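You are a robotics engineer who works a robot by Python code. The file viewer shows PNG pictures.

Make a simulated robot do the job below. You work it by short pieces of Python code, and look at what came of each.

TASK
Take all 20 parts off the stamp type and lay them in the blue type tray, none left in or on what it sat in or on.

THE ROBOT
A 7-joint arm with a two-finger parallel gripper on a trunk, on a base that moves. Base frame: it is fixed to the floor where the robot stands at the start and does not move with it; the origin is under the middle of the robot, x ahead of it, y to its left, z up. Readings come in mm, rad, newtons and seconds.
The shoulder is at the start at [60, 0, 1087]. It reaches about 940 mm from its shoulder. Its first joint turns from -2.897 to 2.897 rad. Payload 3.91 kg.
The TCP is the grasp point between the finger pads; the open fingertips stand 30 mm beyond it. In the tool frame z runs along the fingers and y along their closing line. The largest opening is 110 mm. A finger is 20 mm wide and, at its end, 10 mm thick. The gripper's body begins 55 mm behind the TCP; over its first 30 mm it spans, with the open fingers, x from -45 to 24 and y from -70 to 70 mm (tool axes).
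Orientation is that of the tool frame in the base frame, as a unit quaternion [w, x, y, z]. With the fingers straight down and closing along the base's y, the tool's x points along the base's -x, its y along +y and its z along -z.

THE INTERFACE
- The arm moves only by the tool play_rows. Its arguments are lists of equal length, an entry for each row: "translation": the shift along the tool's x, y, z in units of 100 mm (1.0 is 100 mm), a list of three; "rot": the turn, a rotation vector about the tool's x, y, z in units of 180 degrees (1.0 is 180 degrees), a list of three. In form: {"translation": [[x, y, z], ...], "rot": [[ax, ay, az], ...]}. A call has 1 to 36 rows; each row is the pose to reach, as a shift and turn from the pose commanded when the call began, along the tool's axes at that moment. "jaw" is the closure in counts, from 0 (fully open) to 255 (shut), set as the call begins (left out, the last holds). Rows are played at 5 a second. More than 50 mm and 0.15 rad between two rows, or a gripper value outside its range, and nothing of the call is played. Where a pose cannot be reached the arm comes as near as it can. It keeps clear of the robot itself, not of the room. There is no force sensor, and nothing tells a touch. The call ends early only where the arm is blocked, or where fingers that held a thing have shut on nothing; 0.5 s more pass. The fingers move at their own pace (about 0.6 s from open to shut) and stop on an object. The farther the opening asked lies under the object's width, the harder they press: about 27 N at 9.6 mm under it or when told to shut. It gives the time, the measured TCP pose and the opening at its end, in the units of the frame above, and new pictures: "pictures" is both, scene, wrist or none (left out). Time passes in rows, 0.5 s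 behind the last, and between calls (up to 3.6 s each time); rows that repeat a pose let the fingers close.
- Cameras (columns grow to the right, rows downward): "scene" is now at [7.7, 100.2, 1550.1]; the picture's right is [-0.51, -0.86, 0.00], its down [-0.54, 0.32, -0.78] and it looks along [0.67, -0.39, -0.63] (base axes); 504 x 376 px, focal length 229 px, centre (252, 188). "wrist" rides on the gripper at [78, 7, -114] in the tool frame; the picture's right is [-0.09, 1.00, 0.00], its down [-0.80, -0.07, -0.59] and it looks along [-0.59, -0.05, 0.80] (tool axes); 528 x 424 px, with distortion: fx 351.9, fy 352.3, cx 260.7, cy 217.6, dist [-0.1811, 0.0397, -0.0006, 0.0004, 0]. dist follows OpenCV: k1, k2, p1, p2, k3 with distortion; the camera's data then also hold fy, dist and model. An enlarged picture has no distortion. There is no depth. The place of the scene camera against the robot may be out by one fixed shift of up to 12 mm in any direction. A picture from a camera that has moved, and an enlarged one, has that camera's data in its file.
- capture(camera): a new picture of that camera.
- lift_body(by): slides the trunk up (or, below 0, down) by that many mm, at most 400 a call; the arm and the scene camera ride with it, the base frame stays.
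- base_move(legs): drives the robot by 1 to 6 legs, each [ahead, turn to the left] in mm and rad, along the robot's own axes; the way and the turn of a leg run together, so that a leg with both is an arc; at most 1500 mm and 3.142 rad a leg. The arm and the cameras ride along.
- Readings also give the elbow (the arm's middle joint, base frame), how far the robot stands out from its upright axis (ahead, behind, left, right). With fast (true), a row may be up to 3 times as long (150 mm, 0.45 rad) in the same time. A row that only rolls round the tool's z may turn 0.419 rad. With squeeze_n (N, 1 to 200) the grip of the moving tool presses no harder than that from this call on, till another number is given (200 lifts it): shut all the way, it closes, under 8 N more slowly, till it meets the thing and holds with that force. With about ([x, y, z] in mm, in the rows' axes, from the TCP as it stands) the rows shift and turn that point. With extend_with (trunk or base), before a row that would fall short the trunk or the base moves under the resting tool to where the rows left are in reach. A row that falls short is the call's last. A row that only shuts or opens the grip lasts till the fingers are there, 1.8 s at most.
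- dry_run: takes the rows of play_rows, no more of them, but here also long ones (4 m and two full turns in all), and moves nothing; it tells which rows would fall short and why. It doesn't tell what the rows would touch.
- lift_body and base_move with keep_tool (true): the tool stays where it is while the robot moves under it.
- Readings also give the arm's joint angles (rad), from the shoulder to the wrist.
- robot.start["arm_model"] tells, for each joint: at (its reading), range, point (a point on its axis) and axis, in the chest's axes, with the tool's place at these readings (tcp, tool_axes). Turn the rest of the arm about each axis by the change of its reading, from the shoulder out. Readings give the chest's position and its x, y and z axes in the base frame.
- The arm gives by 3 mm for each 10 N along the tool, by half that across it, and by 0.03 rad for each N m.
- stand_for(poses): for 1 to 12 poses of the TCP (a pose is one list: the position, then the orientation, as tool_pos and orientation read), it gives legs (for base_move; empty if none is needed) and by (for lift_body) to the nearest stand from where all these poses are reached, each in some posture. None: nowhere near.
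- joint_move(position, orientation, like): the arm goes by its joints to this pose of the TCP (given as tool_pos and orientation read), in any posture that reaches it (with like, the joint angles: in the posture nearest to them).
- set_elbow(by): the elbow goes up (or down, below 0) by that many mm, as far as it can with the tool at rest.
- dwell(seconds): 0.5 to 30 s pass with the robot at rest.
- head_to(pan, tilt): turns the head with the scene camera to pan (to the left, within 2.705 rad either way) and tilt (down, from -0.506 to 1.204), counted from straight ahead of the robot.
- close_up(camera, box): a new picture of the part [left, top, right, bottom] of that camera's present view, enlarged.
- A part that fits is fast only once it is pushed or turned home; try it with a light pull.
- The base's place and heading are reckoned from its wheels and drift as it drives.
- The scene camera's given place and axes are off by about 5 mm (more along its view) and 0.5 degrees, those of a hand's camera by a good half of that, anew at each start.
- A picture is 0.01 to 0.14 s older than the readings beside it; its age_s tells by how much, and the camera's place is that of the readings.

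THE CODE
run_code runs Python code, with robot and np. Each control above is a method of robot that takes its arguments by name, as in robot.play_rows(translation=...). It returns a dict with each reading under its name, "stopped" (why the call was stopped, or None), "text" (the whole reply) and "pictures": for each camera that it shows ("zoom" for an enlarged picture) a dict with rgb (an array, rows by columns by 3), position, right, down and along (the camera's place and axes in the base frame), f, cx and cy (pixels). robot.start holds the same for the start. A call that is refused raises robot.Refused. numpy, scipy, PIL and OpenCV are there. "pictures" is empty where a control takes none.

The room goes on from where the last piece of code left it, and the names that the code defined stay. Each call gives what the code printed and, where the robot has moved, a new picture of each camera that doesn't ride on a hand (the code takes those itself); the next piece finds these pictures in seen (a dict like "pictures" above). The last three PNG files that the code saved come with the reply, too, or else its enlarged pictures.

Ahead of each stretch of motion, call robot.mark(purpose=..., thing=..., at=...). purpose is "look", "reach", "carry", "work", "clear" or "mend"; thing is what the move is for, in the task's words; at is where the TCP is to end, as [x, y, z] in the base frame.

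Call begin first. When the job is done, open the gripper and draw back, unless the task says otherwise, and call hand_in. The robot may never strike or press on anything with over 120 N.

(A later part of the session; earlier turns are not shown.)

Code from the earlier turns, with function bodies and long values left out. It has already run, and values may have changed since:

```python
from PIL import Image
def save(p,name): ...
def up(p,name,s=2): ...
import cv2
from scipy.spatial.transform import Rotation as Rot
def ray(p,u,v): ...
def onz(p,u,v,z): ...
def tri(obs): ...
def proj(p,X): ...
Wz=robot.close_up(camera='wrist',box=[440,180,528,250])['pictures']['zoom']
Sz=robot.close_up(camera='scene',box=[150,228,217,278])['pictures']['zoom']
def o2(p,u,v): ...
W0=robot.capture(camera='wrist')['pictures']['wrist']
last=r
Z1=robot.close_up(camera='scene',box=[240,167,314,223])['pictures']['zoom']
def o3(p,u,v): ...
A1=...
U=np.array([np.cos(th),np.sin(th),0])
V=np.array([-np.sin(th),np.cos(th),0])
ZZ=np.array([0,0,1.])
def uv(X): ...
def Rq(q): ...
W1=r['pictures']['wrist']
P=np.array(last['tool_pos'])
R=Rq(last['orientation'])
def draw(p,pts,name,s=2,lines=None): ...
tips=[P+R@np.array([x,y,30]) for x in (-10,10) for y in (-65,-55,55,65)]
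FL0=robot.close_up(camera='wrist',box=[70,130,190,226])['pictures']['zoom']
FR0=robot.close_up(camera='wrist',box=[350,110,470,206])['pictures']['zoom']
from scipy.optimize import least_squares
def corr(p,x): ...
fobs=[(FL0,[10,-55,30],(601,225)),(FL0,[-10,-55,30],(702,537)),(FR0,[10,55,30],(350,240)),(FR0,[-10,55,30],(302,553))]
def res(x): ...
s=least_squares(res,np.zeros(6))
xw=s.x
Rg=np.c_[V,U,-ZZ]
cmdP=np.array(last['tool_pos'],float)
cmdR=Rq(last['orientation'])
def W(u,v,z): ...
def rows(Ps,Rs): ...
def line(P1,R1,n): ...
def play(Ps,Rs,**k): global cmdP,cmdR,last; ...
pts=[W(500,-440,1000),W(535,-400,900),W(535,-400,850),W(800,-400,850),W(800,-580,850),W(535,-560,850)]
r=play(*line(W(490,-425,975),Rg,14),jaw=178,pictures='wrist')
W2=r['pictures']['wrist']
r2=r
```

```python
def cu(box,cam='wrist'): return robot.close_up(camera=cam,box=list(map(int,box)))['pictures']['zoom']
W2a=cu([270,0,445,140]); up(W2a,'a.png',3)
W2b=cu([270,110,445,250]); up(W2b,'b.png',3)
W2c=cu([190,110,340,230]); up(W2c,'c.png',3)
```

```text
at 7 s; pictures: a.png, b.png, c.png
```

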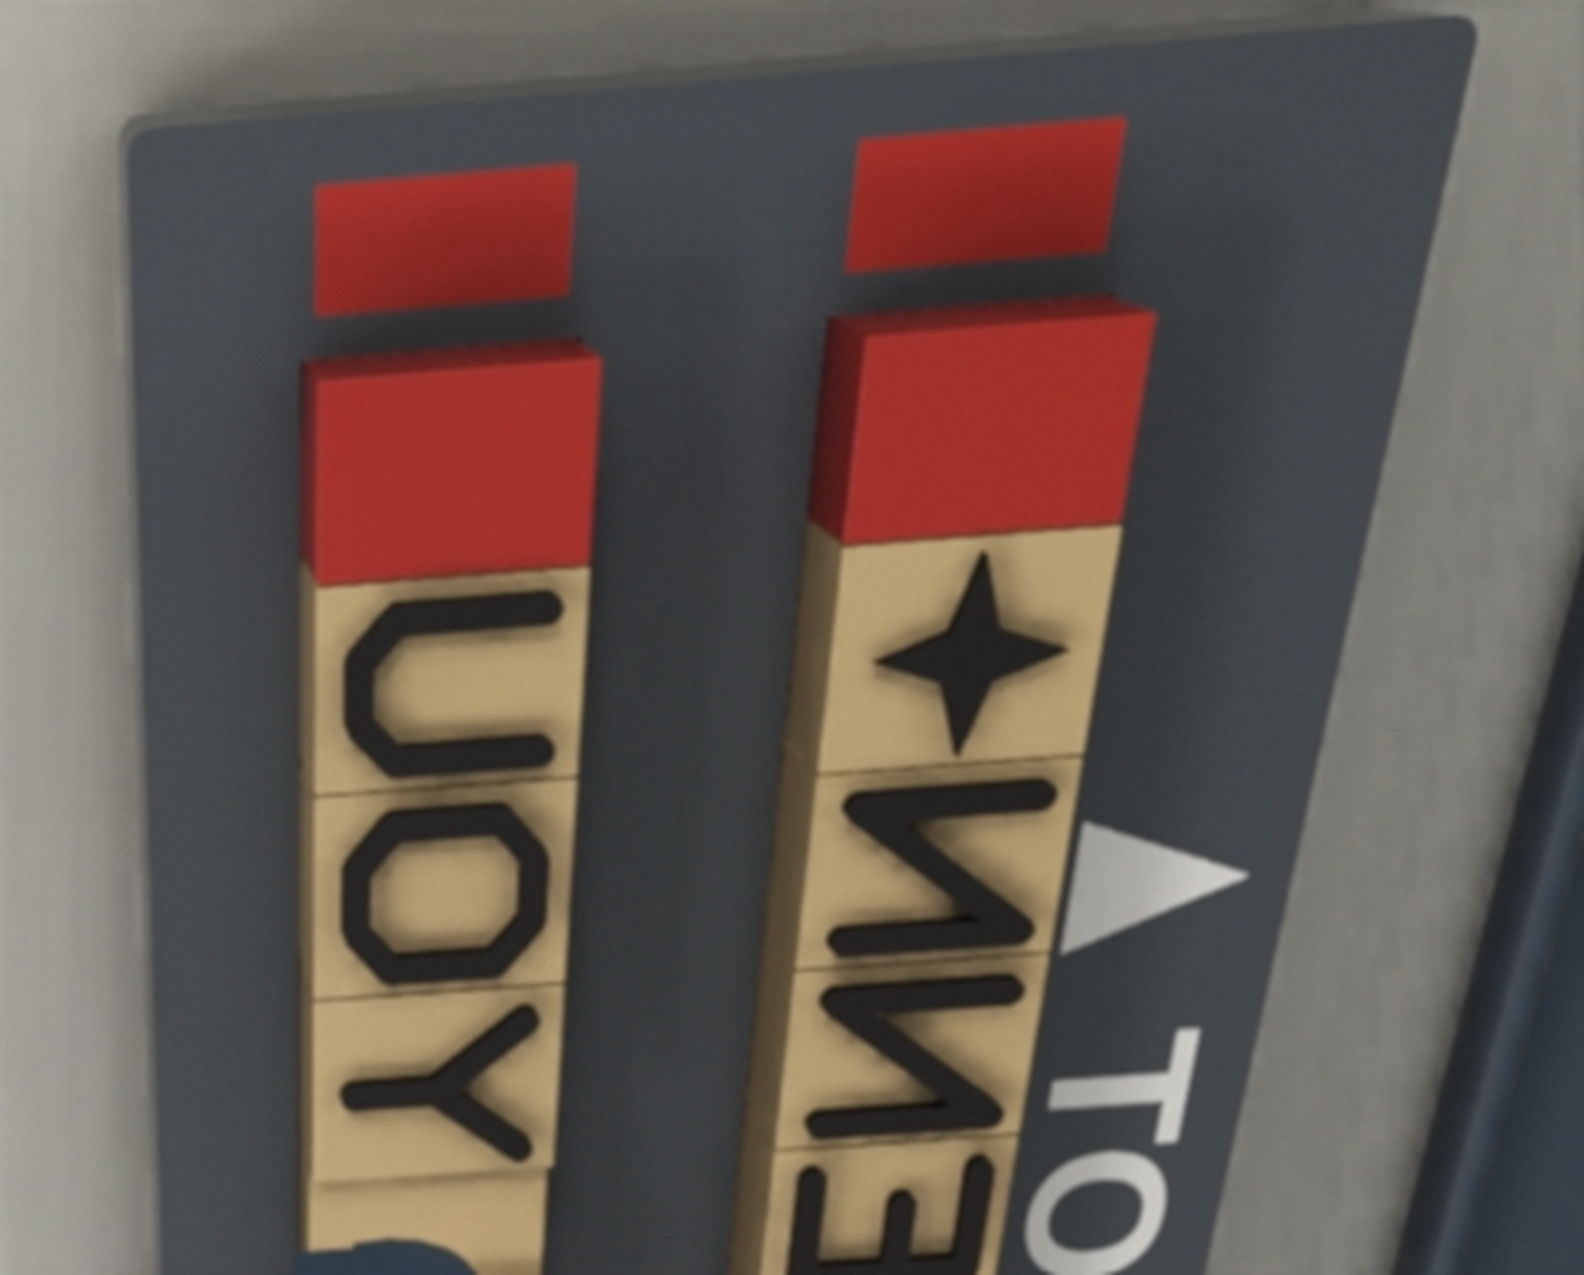

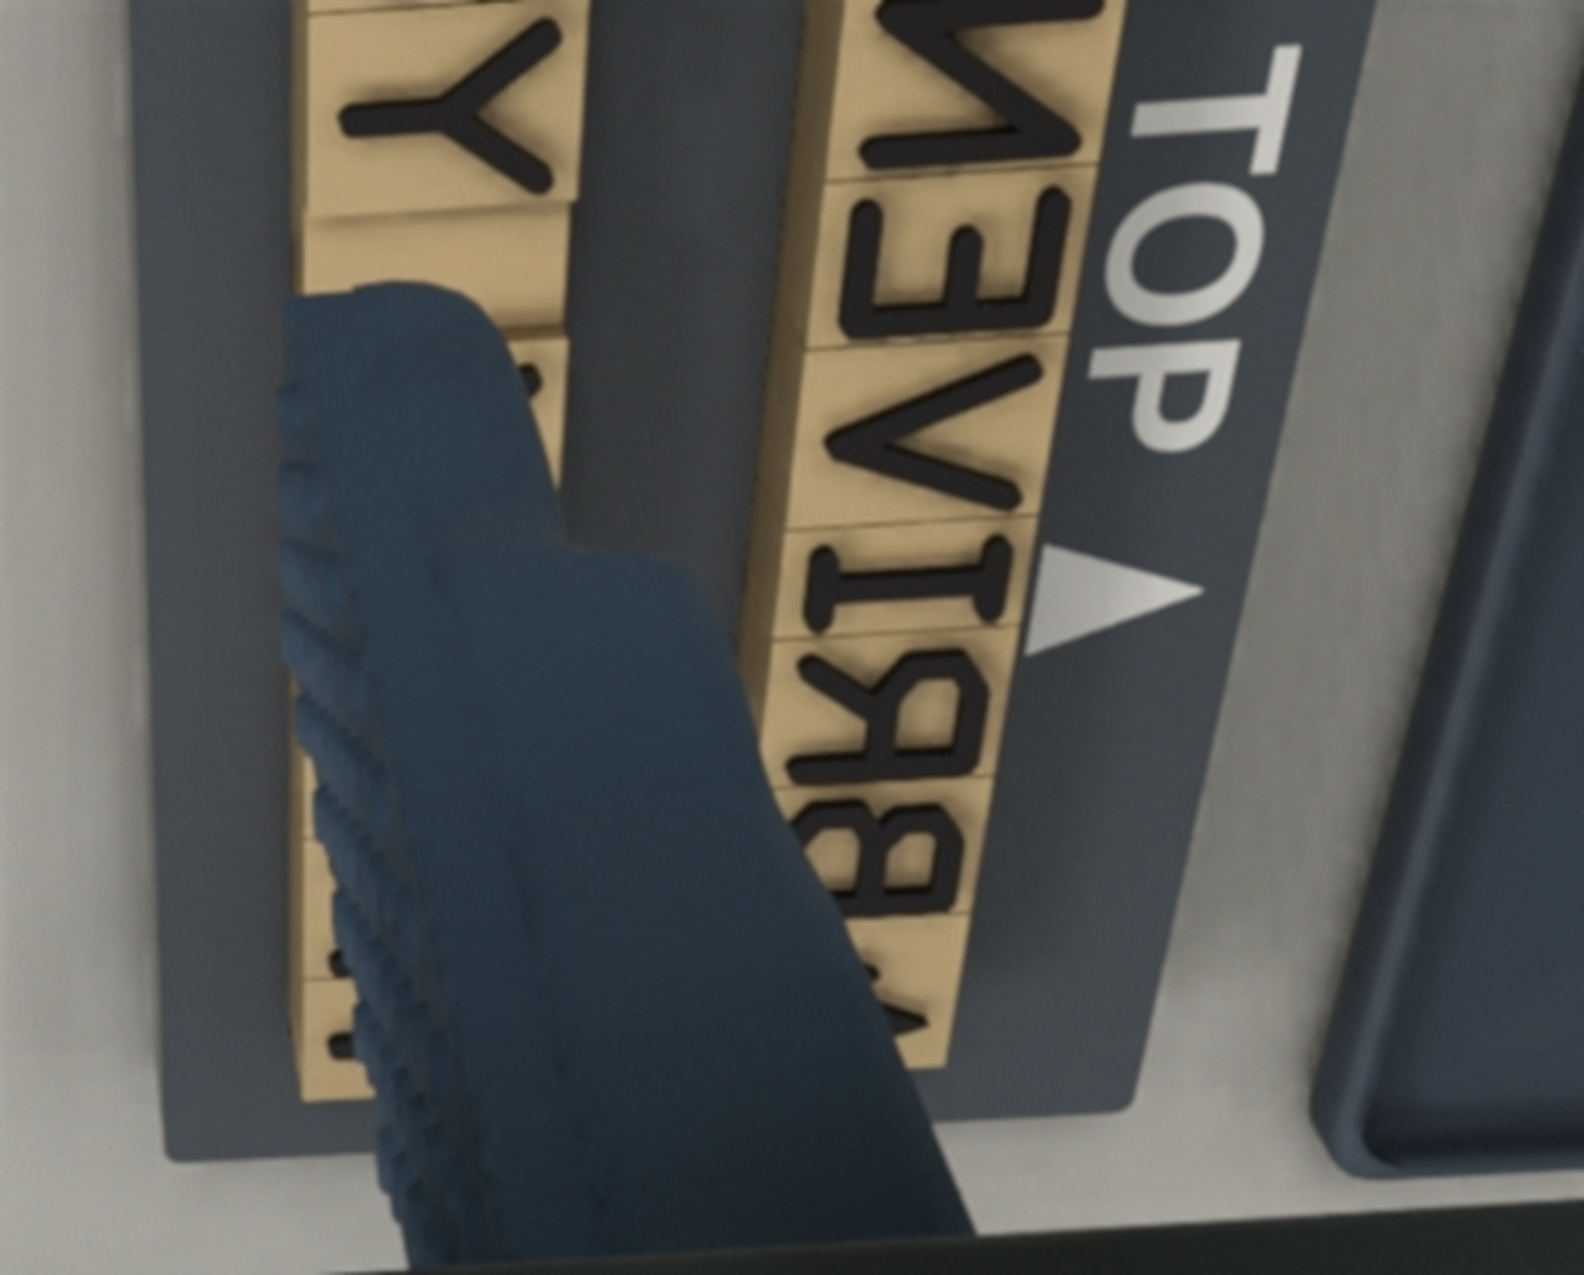

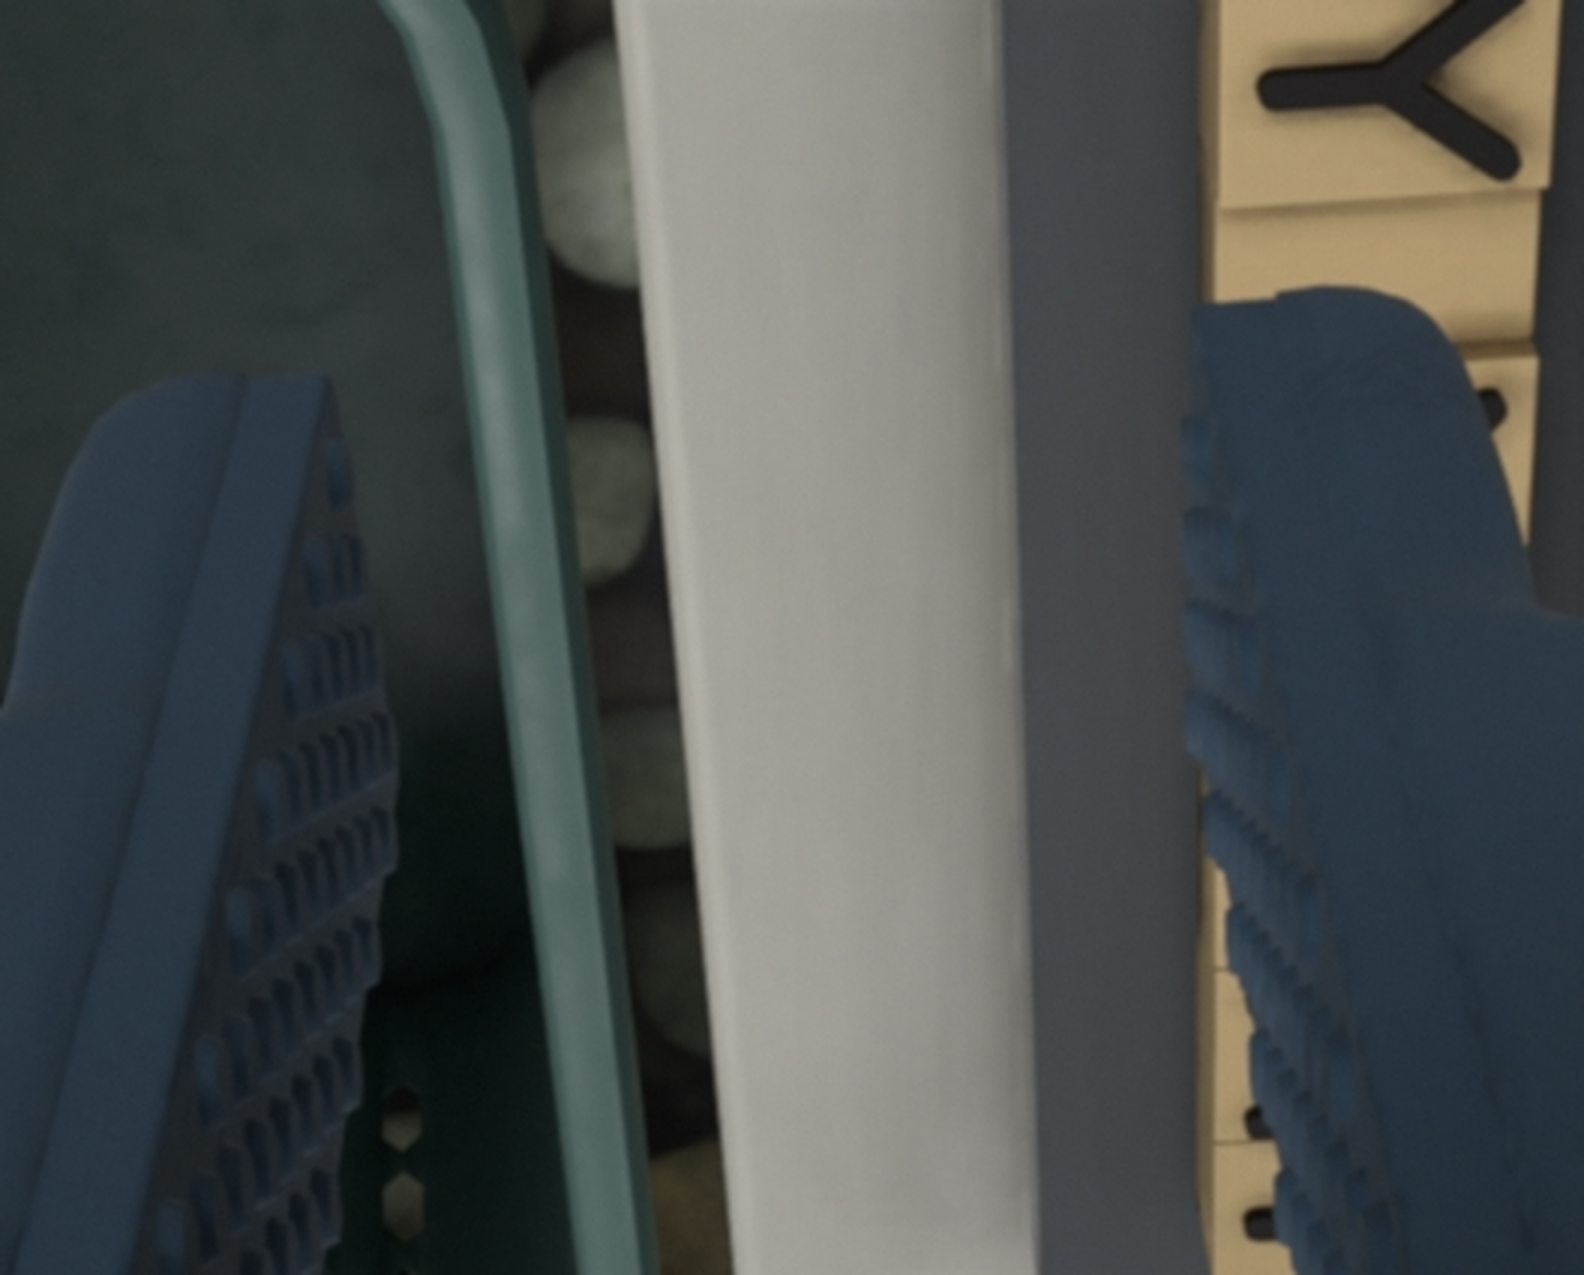

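```python
P2=np.array(r2['tool_pos']);R2=Rq(r2['orientation'])
np.set_printoptions(precision=4)
print(R2.T@(W2['position']-P2), R2.T@W2['right'],R2.T@W2['along'])
P0_=np.array(robot.start['tool_pos']);R0_=Rq(robot.start['orientation']);print(R0_.T@(W0['position']-P0_), R0_.T@W0['right'],R0_.T@W0['along'])
np.set_printoptions(precision=2)
def camray(p,u,v): return np.array([(u-p['cx'])/p['f'],(v-p['cy'])/p['f'],1])
a=camray(*o2(FL0,601,225));b=camray(*o2(FR0,350,240));c=camray(*o3(W2c,328,375));d=camray(*o3(W2c,1197,306))
print(np.linalg.norm(a-b),np.linalg.norm(c-d),109.9/np.linalg.norm(a-b),33.6/np.linalg.norm(c-d),(109.9-33.6)/(np.linalg.norm(a-b)-np.linalg.norm(c-d)),(a+b)/2*1000,(c+d)/2*1000)
A2=dict(r1=(W2a,1157,311),r2=(W2a,866,334),r3=(W2a,842,546),r4=(W2a,1123,525),s1=(W2a,603,356),s2=(W2a,317,379),s3=(W2a,316,587),s4=(W2a,591,566),e1=(W2b,946,1066),f2=(W2b,303,1102))
for k in A2: 
    X,e=tri([o3(Z1,*A1[k]),o3(corr(A2[k][0],xw),*A2[k][1:])]); print(k,uv(X),e, uv(onz(*o3(corr(A2[k][0],xw),*A2[k][1:]),830)))
```

```text
[  77.0468    7.3334 -112.2085] [-0.0879  0.996   0.0017] [-0.593  -0.0537  0.8035]
[  78.1    6.2 -112.7] [-0.0881  0.9961  0.0016] [-0.5925 -0.0536  0.8038]
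0.7549235460803166 0.24056490644703968 145.57765560581376 139.67124505500988 148.34007659402732 [  10.39 -222.23 1000.  ] [   4.33 -220.99 1000.  ]
r1 [ 590.42 -390.63  825.1 ] [3.23, 3.23] [ 591.99 -389.83  830.  ]
r2 [ 567.64 -391.19  822.41] [2.83, 2.83] [ 568.31 -389.51  830.  ]
r3 [ 567.95 -408.12  820.53] [2.92, 2.92] [ 568.15 -405.49  830.  ]
r4 [ 590.37 -406.95  824.91] [3.38, 3.38] [ 592.03 -405.84  830.  ]
s1 [ 546.01 -392.    818.95] [3.14, 3.14] [ 546.73 -389.32  830.  ]
s2 [ 521.96 -392.08  818.07] [2.76, 2.76] [ 523.06 -389.03  830.  ]
s3 [ 522.23 -409.4   815.55] [2.67, 2.67] [ 522.9  -404.98  830.  ]
s4 [ 546.31 -409.18  817.17] [3.17, 3.17] [ 546.65 -405.28  830.  ]
e1 [ 601.25 -587.58  795.97] [2.13, 2.13] [ 590.57 -561.13  830.  ]
f2 [ 523.37 -579.18  805.47] [1.04, 1.04] [ 521.33 -560.33  830.  ]
at 7 s; pictures: none, as the robot has not moved
```

```python
r=play(*line(W(534.5,-394,893),Rg,5),pictures='wrist'); r3=r
def rep(r): print('t',r['time_s'],'uvz',uv(np.array(r['tool_pos'])),'err',uv(np.array(r['tool_pos'])-cmdP),'rot mrad',Rot.from_matrix(cmdR.T@Rq(r['orientation'])).as_rotvec()*1000,'gap',r['finger_gap'])
rep(r)
W3=r['pictures']['wrist']; up(W3,'a.png')
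W3a=cu([195,55,400,220]); up(W3a,'b.png',3)
W3b=cu([215,140,375,268]); up(W3b,'c.png',3)
print(cmdR.T@(W3['position']-cmdP),cmdR.T@W3['right']*1000,cmdR.T@W3['along']*1000)
print(cmdR.T@(W2['position']-W(490,-425,975)),cmdR.T@W2['right']*1000,cmdR.T@W2['along']*1000)
```

```text
t 8.1 uvz [ 534.53 -393.23  893.1 ] err [0.03 0.77 0.1 ] rot mrad [-1.71  1.03 -4.38] gap 33.6
[  78.21    5.72 -112.5 ] [-82.32 996.62  -1.7 ] [-591.88  -47.48  804.7 ]
[  76.65    7.42 -113.2 ] [-83.57 996.41   0.1 ] [-592.36  -49.77  804.2 ]
at 8 s; pictures: scene, a.png, b.png, c.png
```

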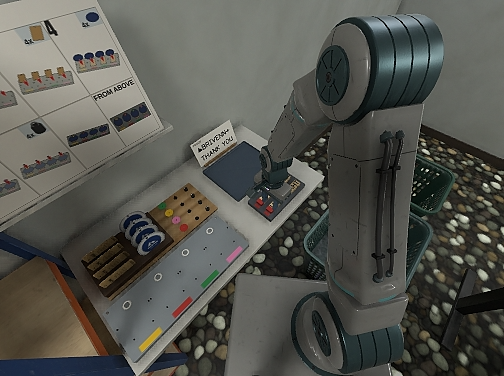

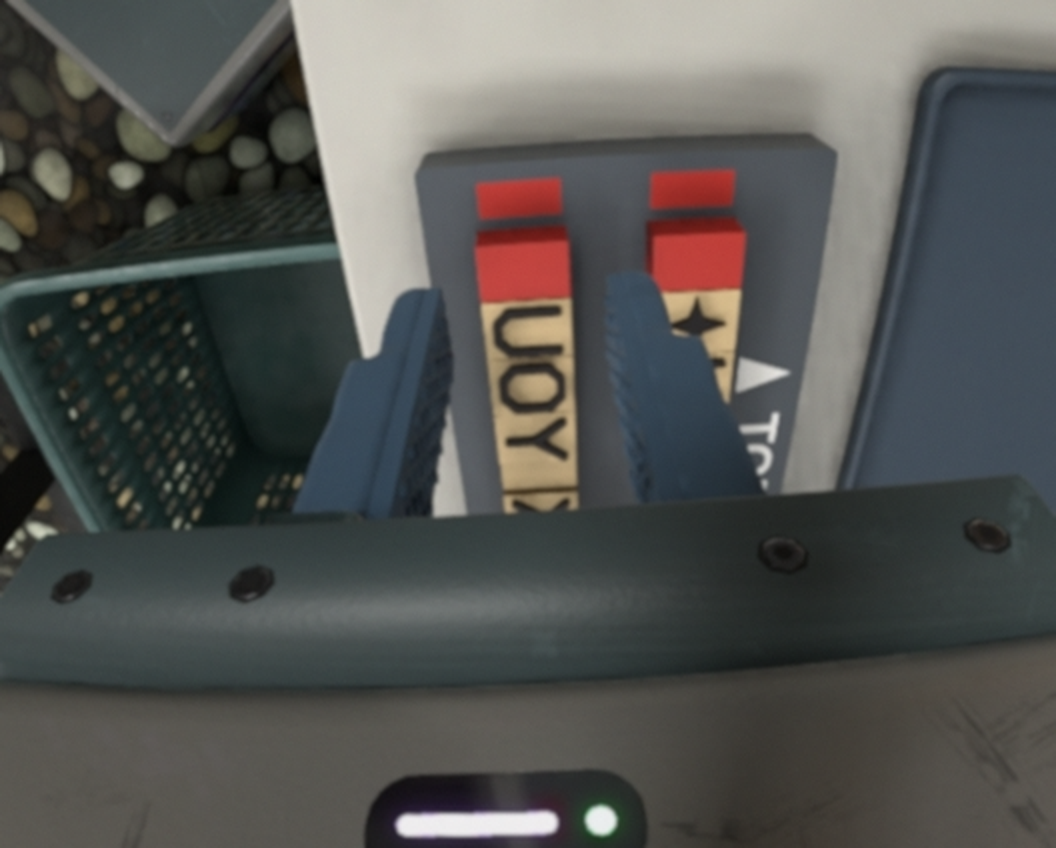

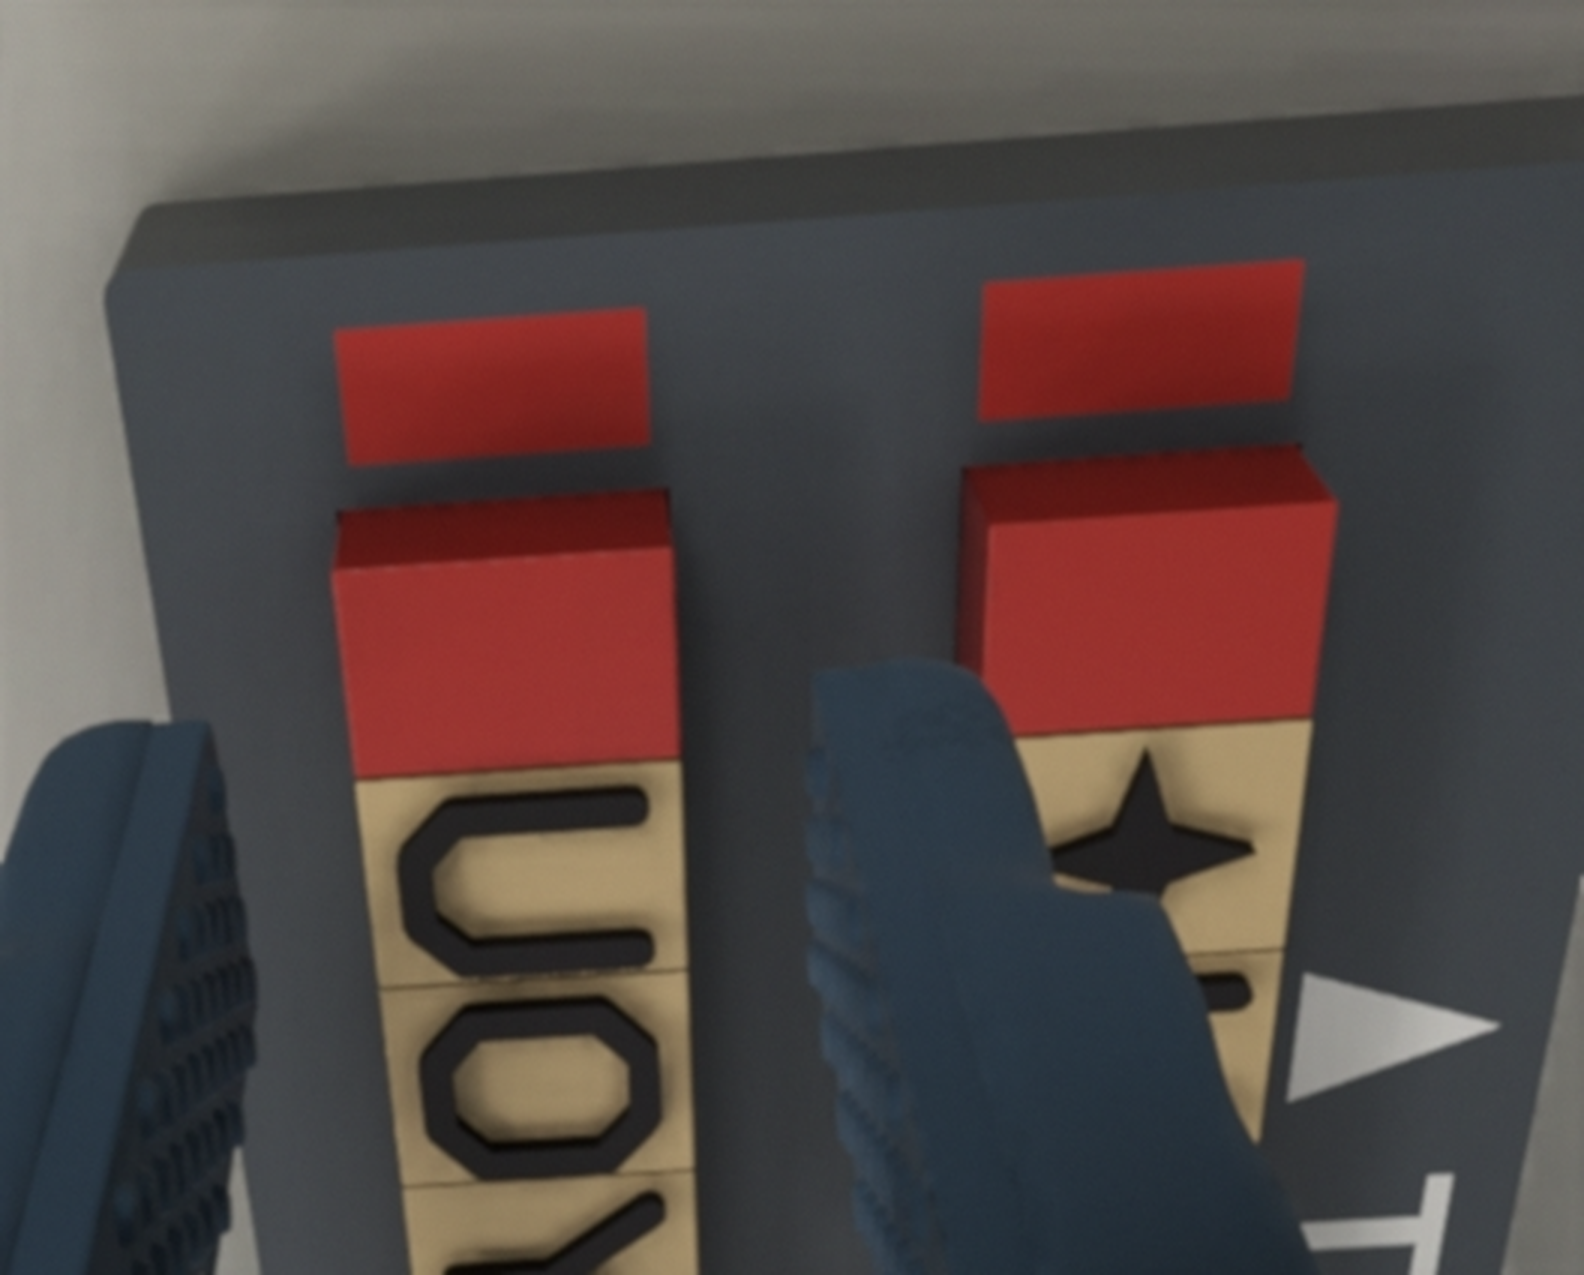

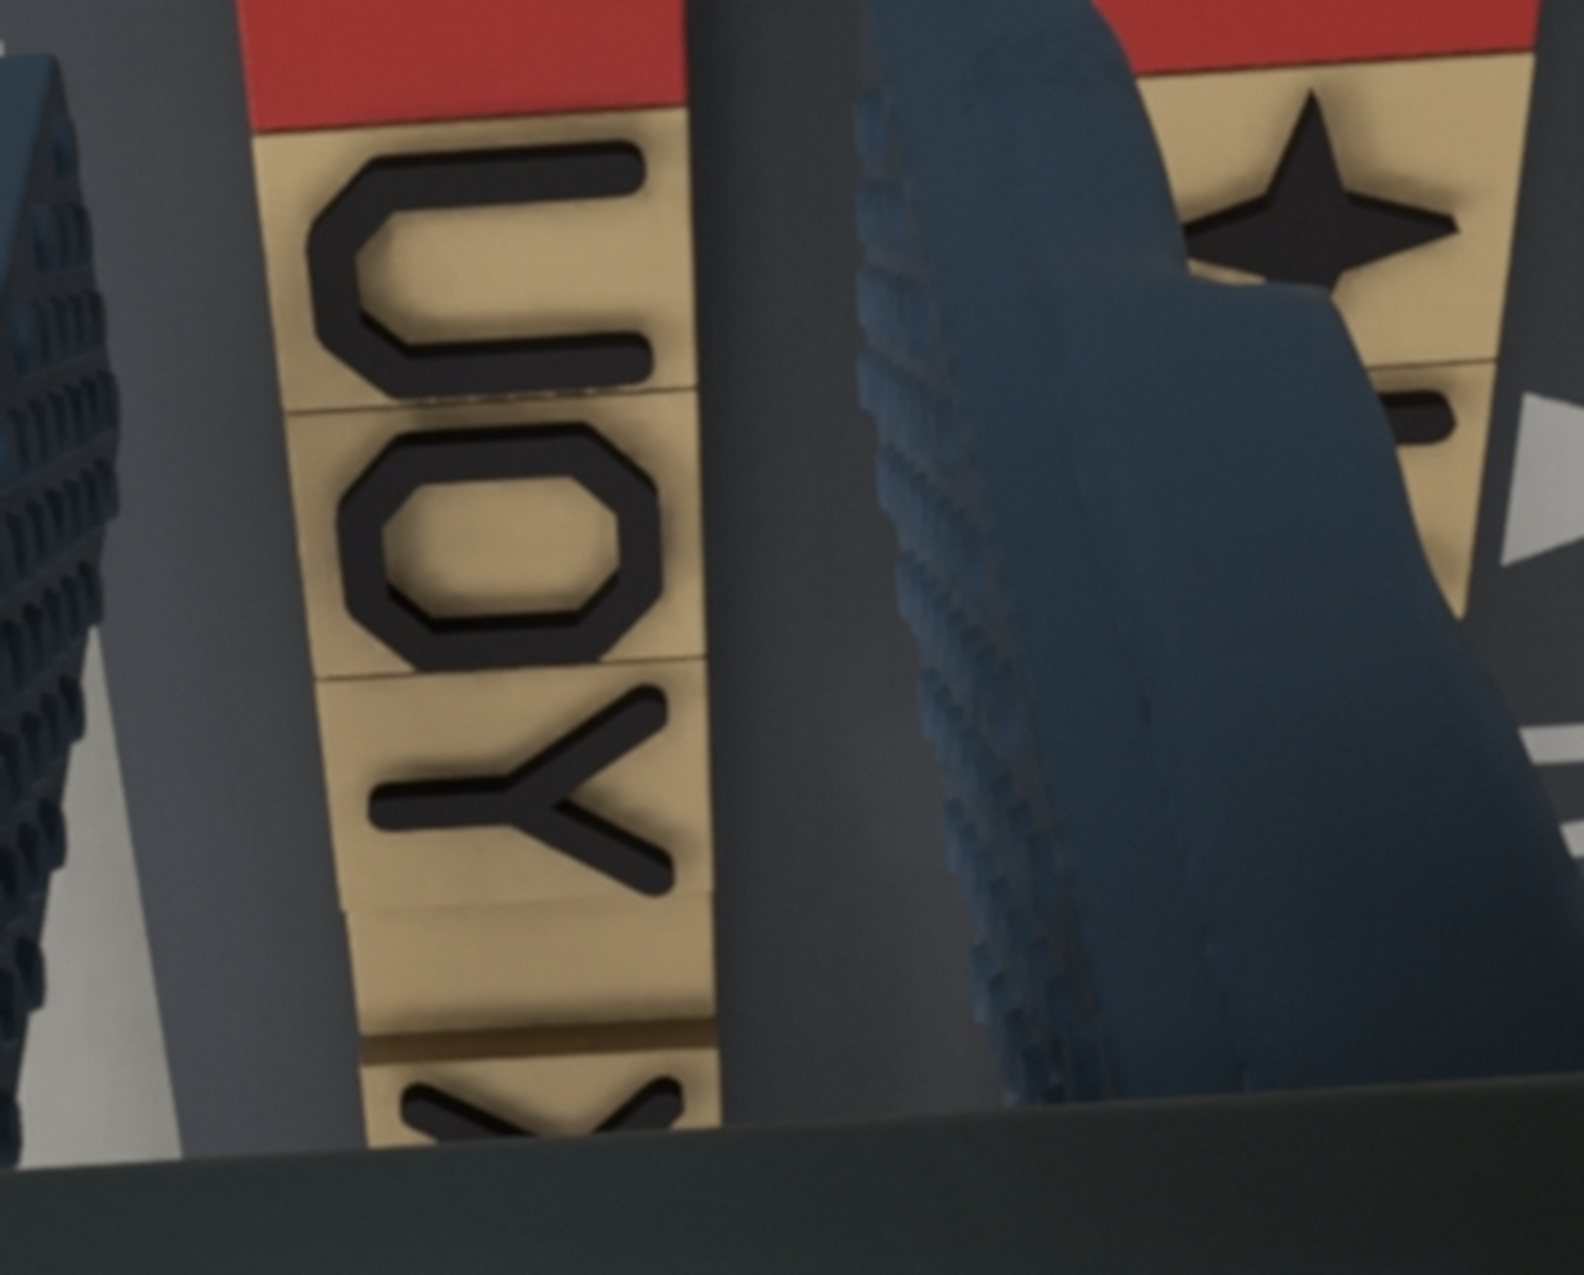

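```python
Cn=np.array([77.6,6.4,-113.1]); Rn=np.c_[[-0.0878,0.9961,0.0008],[-0.8005,-0.0702,-0.5951],[-0.5927,-0.0528,0.8037]]; Rn=Rot.from_matrix(Rn).as_matrix()
Rt=Rg@Rot.from_rotvec([-0.001,0.0005,-0.0044]).as_matrix()
def wc(p,Pt,Rtool,x,d=np.zeros(6)):
    q=dict(p); Rr=Rtool@Rot.from_rotvec(d[3:]).as_matrix()
    q['position']=Pt+d[:3]+Rr@(Cn+Rn@x[:3]); q['right'],q['down'],q['along']=(Rr@Rn@Rot.from_rotvec(x[3:6]).as_matrix()).T
    return q
PV={2:W(490.2,-425,975.3),3:W(534.7,-393.9,893.3)}
top=dict(r1=[(2,W2a,1157,311),(3,W3a,1337,500)],r2=[(2,W2a,866,334),(3,W3a,990,524)],r4=[(2,W2a,1123,525),(3,W3a,1312,717)],s1=[(2,W2a,603,356),(3,W3a,674,546)],s2=[(2,W2a,317,379),(3,W3a,332,570)],s3=[(2,W2a,316,587),(3,W3a,356,780)],s4=[(2,W2a,591,566),(3,W3a,681,759)],
 u1=[(2,W2a,315,797),(3,W3a,380,989)],u2=[(2,W2a,578,777),(3,W3a,688,969)],o1=[(2,W2a,314,1000),(3,W3a,403,1188)],o2=[(2,W2a,565,983),(3,W3a,695,1169)],st=[(2,W2a,1085,755),(3,W3a,1284,949)])
pl=dict(m1=[(2,W2a,315,185),(3,W3a,334,330)],m2=[(2,W2a,577,163),(3,W3a,646,307)],m3=[(2,W2a,570,296),(3,W3a,651,444)],m4=[(2,W2a,314,318),(3,W3a,349,466)],n1=[(2,W2a,860,140),(3,W3a,984,283)],n2=[(2,W2a,1127,117),(3,W3a,1305,259)],n3=[(2,W2a,1107,251),(3,W3a,1289,400)],n4=[(2,W2a,846,273),(3,W3a,979,422)],tp=[(2,W2a,1251,875),(3,W3a,1503,1025)],tq=[(2,W2a,1084,822),(3,W3a,1305,972)],tr=[(2,W2a,1061,956),(3,W3a,1287,1103)])
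I3=np.eye(3)
fo=[(o2(FL0,601,225),1,-1,109.9),(o2(FL0,702,537),-1,-1,109.9),(o2(FR0,350,240),1,1,109.9),(o2(FR0,302,553),-1,1,109.9),(o3(W2c,328,375),1,-1,33.6),(o3(W2c,1197,306),1,1,33.6)]
def res(y):
    x=y[:6];d={2:y[6:12],3:y[12:18]};zt,zp,g,hw=y[18:22];o=[]
    for D,z in((top,zt),(pl,zp)):
        for k,ob in D.items():
            X=[onz(*o3(wc(p,PV[i],Rt,x,d[i]),u,v),z) for i,p,u,v in ob]; o+=list((X[0]-X[1])[:2]/0.1)
    for (p,u,v),sx,sy,gap in fo:
        oo,dd=ray(wc(p,np.zeros(3),I3,x),u,v); o+=list(np.cross(np.array([sx*hw,sy*(gap/2+g),30])-oo,dd)/0.2)
    return np.r_[o,x[:3]/[3,3,7],x[3:]/0.005,y[6:9]/.4,y[9:12]/.002,y[12:15]/.4,y[15:18]/.002,(hw-10)/.5,g/1.5]
s=least_squares(res,np.r_[np.zeros(18),830,818,0,10],x_scale='jac'); y=s.x; sd=np.sqrt(np.diag(np.linalg.inv(s.jac.T@s.jac)))
print(y[:3],y[3:6]*1e3,y[6:9],y[9:12]*1e3,y[12:15],y[15:18]*1e3,y[18:],sd[18:],s.cost,len(s.fun))
xw=y[:6];dv={2:y[6:12],3:y[12:18]};zt,zp=y[18:20]
def M(i,p,u,v,z): return uv(onz(*o3(wc(p,PV[i],Rt,xw,dv[i]),u,v),z))
for k,ob in top.items(): print(k,M(*ob[0],zt),M(*ob[1],zt))
print('far seams')
for p,a,b in [(W2a,(842,546),(1123,525)),(W2a,(818,775),(1085,755)),(W2a,(795,970),(1050,952)),(W2a,(775,1151),(1019,1134)),(W2b,(826,183),(1100,163)),(W2b,(806,351),(1069,333)),(W2b,(786,530),(1037,514)),(W2b,(773,641),(1018,626)),(W2b,(775,790),(994,775)),(W2b,(850,918),(971,911)),(W2b,(908,1069),(946,1066))]: print(M(2,p,*a,zt),M(2,p,*b,zt))
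print('near')
for i,p,a,b in [(2,W2a,(313,1184),(554,1167)),(3,W3b,(341,911),(714,891)),(3,W3b,(358,1068),(720,1048)),(2,W2b,(304,839),(326,838)),(2,W2b,(304,980),(345,977)),(2,W2b,(303,1102),(375,1098))]: print(M(i,p,*a,zt),M(i,p,*b,zt))
for dz in (2,3,4): print(dz,M(3,W3b,716,1017,zt-dz))
for dz in (10,11,12,13): print(dz,M(3,W3a,1301,447,zt-dz),M(3,W3a,965,469,zt-dz))
```

```text
[-0.95  2.68  7.25] [1.61 1.07 0.23] [ 0.19 -0.03  0.01] [ 0.42 -1.32  0.35] [-0.19  0.03 -0.01] [-0.3   1.76 -0.1 ] [830.52 818.67   1.05   9.76] [1.45 1.53 0.21 0.1 ] 12.46561211604076 84
r1 [ 591.53 -388.79  830.52] [ 591.49 -388.77  830.52]
r2 [ 567.56 -388.46  830.52] [ 567.69 -388.48  830.52]
r4 [ 591.54 -404.98  830.52] [ 591.47 -404.88  830.52]
s1 [ 545.73 -388.25  830.52] [ 545.78 -388.22  830.52]
s2 [ 521.77 -387.94  830.52] [ 521.82 -387.95  830.52]
s3 [ 521.6  -404.07  830.52] [ 521.62 -404.03  830.52]
s4 [ 545.63 -404.39  830.52] [ 545.61 -404.36  830.52]
u1 [ 521.41 -421.83  830.52] [ 521.41 -421.84  830.52]
u2 [ 545.43 -422.08  830.52] [ 545.42 -422.07  830.52]
o1 [ 521.21 -440.58  830.52] [ 521.2  -440.76  830.52]
o2 [ 545.2  -440.96  830.52] [ 545.25 -440.89  830.52]
st [ 591.42 -424.01  830.52] [ 591.34 -424.15  830.52]
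far seams
[ 567.38 -404.62  830.52] [ 591.54 -404.98  830.52]
[ 567.33 -423.74  830.52] [ 591.42 -424.01  830.52]
[ 567.05 -441.55  830.52] [ 591.07 -441.85  830.52]
[ 566.89 -459.54  830.52] [ 590.86 -459.8   830.52]
[ 567.   -459.59  830.52] [ 591.03 -459.76  830.52]
[ 566.74 -475.69  830.52] [ 590.66 -475.92  830.52]
[ 566.56 -494.2   830.52] [ 590.32 -494.49  830.52]
[ 566.38 -506.44  830.52] [ 590.18 -506.75  830.52]
[ 568.1  -524.06  830.52] [ 590.11 -524.1   830.52]
[ 577.36 -540.88  830.52] [ 589.92 -541.03  830.52]
[ 585.74 -561.85  830.52] [ 589.83 -561.78  830.52]
near
[ 521.   -459.13  830.52] [ 545.03 -459.37  830.52]
[ 520.94 -458.89  830.52] [ 545.01 -459.27  830.52]
[ 520.71 -472.35  830.52] [ 544.92 -472.62  830.52]
[ 520.22 -526.05  830.52] [ 522.48 -526.12  830.52]
[ 520.1  -544.18  830.52] [ 524.46 -544.15  830.52]
[ 519.88 -560.93  830.52] [ 527.77 -561.03  830.52]
2 [ 544.82 -471.61  828.52]
3 [ 544.85 -472.46  827.52]
4 [ 544.88 -473.32  826.52]
10 [ 591.53 -388.46  820.52] [ 567.43 -388.05  820.52]
11 [ 591.82 -388.82  819.52] [ 567.59 -388.41  819.52]
12 [ 592.11 -389.18  818.52] [ 567.75 -388.77  818.52]
13 [ 592.4  -389.54  817.52] [ 567.9  -389.13  817.52]
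at 8 s; pictures: none, as the robot has not moved
```

```python
W3t=cu([400,15,528,118])
seam={0:[-388.1,-404.2,-421.95,-440.8,-459.15,-472.5,-489.9,-507.8,-526.15,-544.3,-561.1],1:[-388.6,-404.8,-423.9,-441.7,-459.67,-475.8,-494.35,-506.6,-524.1,-540.95,-561.7]}
names={0:['red end block','U','O','Y','spacer','K','N','A','H','T'],1:['red end block','star','N','N','E','V','I','R','B','mountain']}
def ucen(row,v): return (533.75,579.55)[row]+0.0108*(v+388.3)
Rw=Rot.from_rotvec([0,0,-0.0152]).as_matrix()@Rg
Rerr=Rot.from_rotvec([-0.001,0.0005,-0.0044]).as_matrix()
def gpos(row,i,z=851.5):
    v=seam[row][i+1]+12; return W(ucen(row,v),v,z)
def now(p): return wc(p,cmdP+W(0.2,0.05,0.3),cmdR@Rerr,xw)
def outline(row,i,z=830.5):
    a,b=seam[row][i],seam[row][i+1]
    return [W(ucen(row,v)+s*12,v-s*0.13,z) for s,v in((-1,a),(1,a),(1,b),(-1,b),(-1,a))]
g=gpos(0,0)
robot.mark(purpose='reach',thing='red end block of the stamp type, near row',at=g.round(1).tolist())
r=play([g+ZZ*h for h in (28,14,5,0)],[Rw]*4); rep(r)
W4=cu([185,95,365,240]); draw(now(W4),None,'a.png',3,[outline(0,i) for i in range(3)]+[outline(1,0)]); PV[4]=cmdP+W(0.2,0.05,0.3)
up(cu([240,167,314,223],'scene'),'b.png')
```

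```text
t 9.4 uvz [ 532.39 -392.78  852.5 ] err [-1.32 -0.58  1.  ] rot mrad [-2.75 -0.66 -0.72] gap 33.6
at 9 s; pictures: scene, a.png, b.png
```

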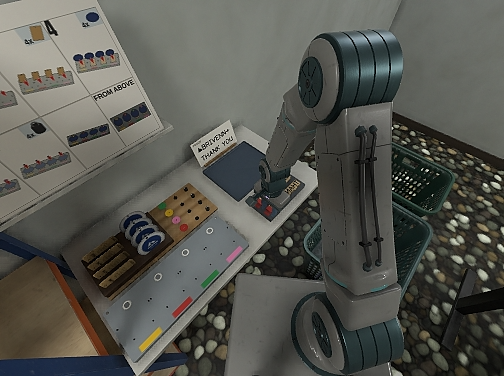

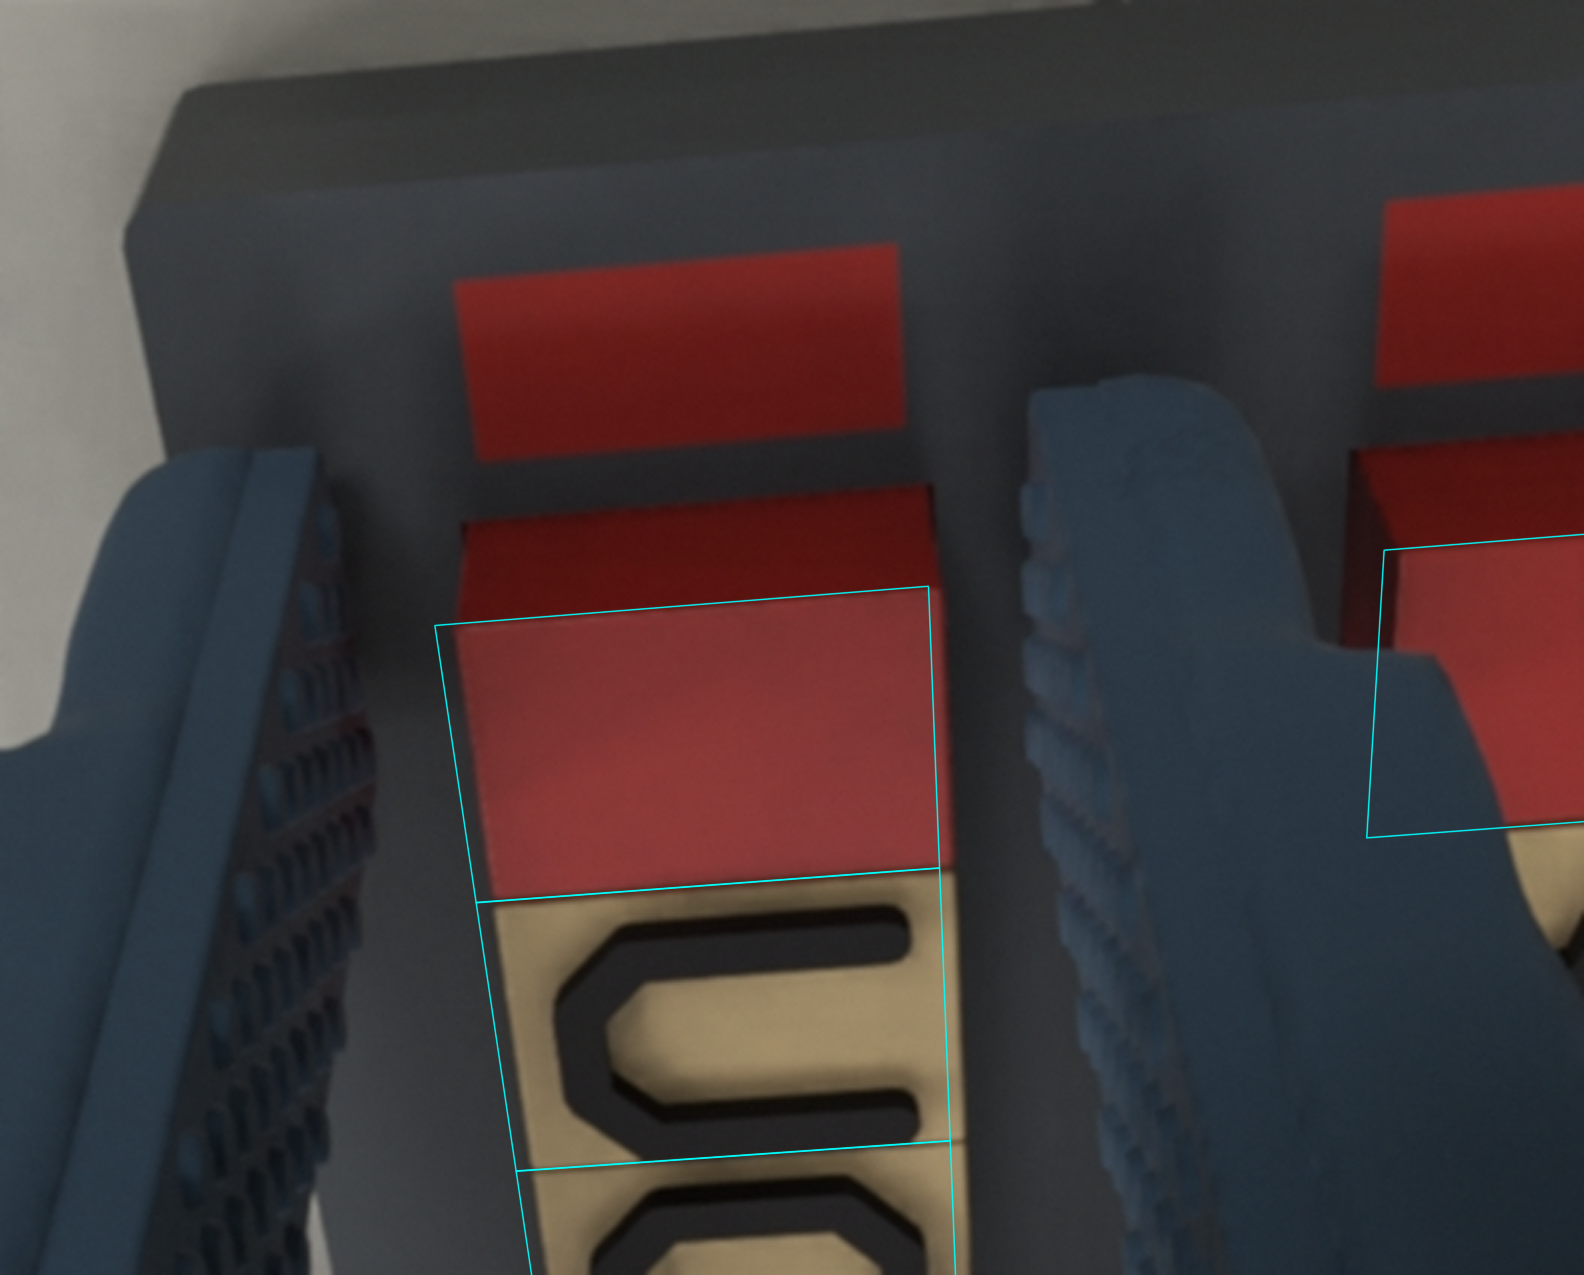

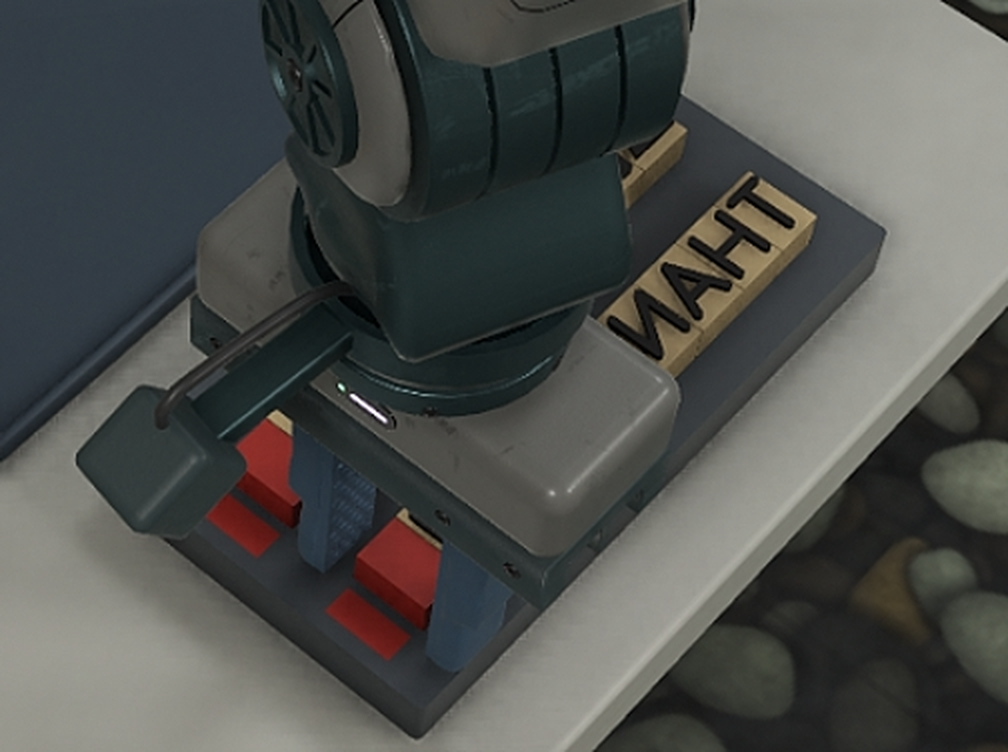

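```python
r=play([cmdP],[Rw],jaw=255); rep(r)
W5=cu([185,95,365,240]); draw(now(W5),None,'a.png',2,[outline(0,i) for i in range(3)]+[outline(1,0)])
assert 19<r['finger_gap']<26
robot.mark(purpose='work',thing='red end block: pull it out of the stamp type',at=(g+ZZ*28).round(1).tolist())
r=play([g+ZZ*h for h in (2,5,9,14,21,28)],[Rw]*6); rep(r)
W6=cu([185,95,365,240]); draw(now(W6),None,'b.png',2,[outline(0,i) for i in range(3)]+[outline(1,0)])
Z6=cu([240,167,314,223],'scene'); up(Z6,'c.png',3)
```

```text
t 10.0 uvz [ 532.93 -392.83  852.4 ] err [-0.78 -0.63  0.9 ] rot mrad [-1.71  1.05 -2.42] gap 22.7
t 11.7 uvz [ 533.14 -393.29  878.5 ] err [-0.57 -1.09 -1.  ] rot mrad [-1.7   1.04 -3.47] gap 22.7
at 12 s; pictures: scene, a.png, b.png, c.png
```

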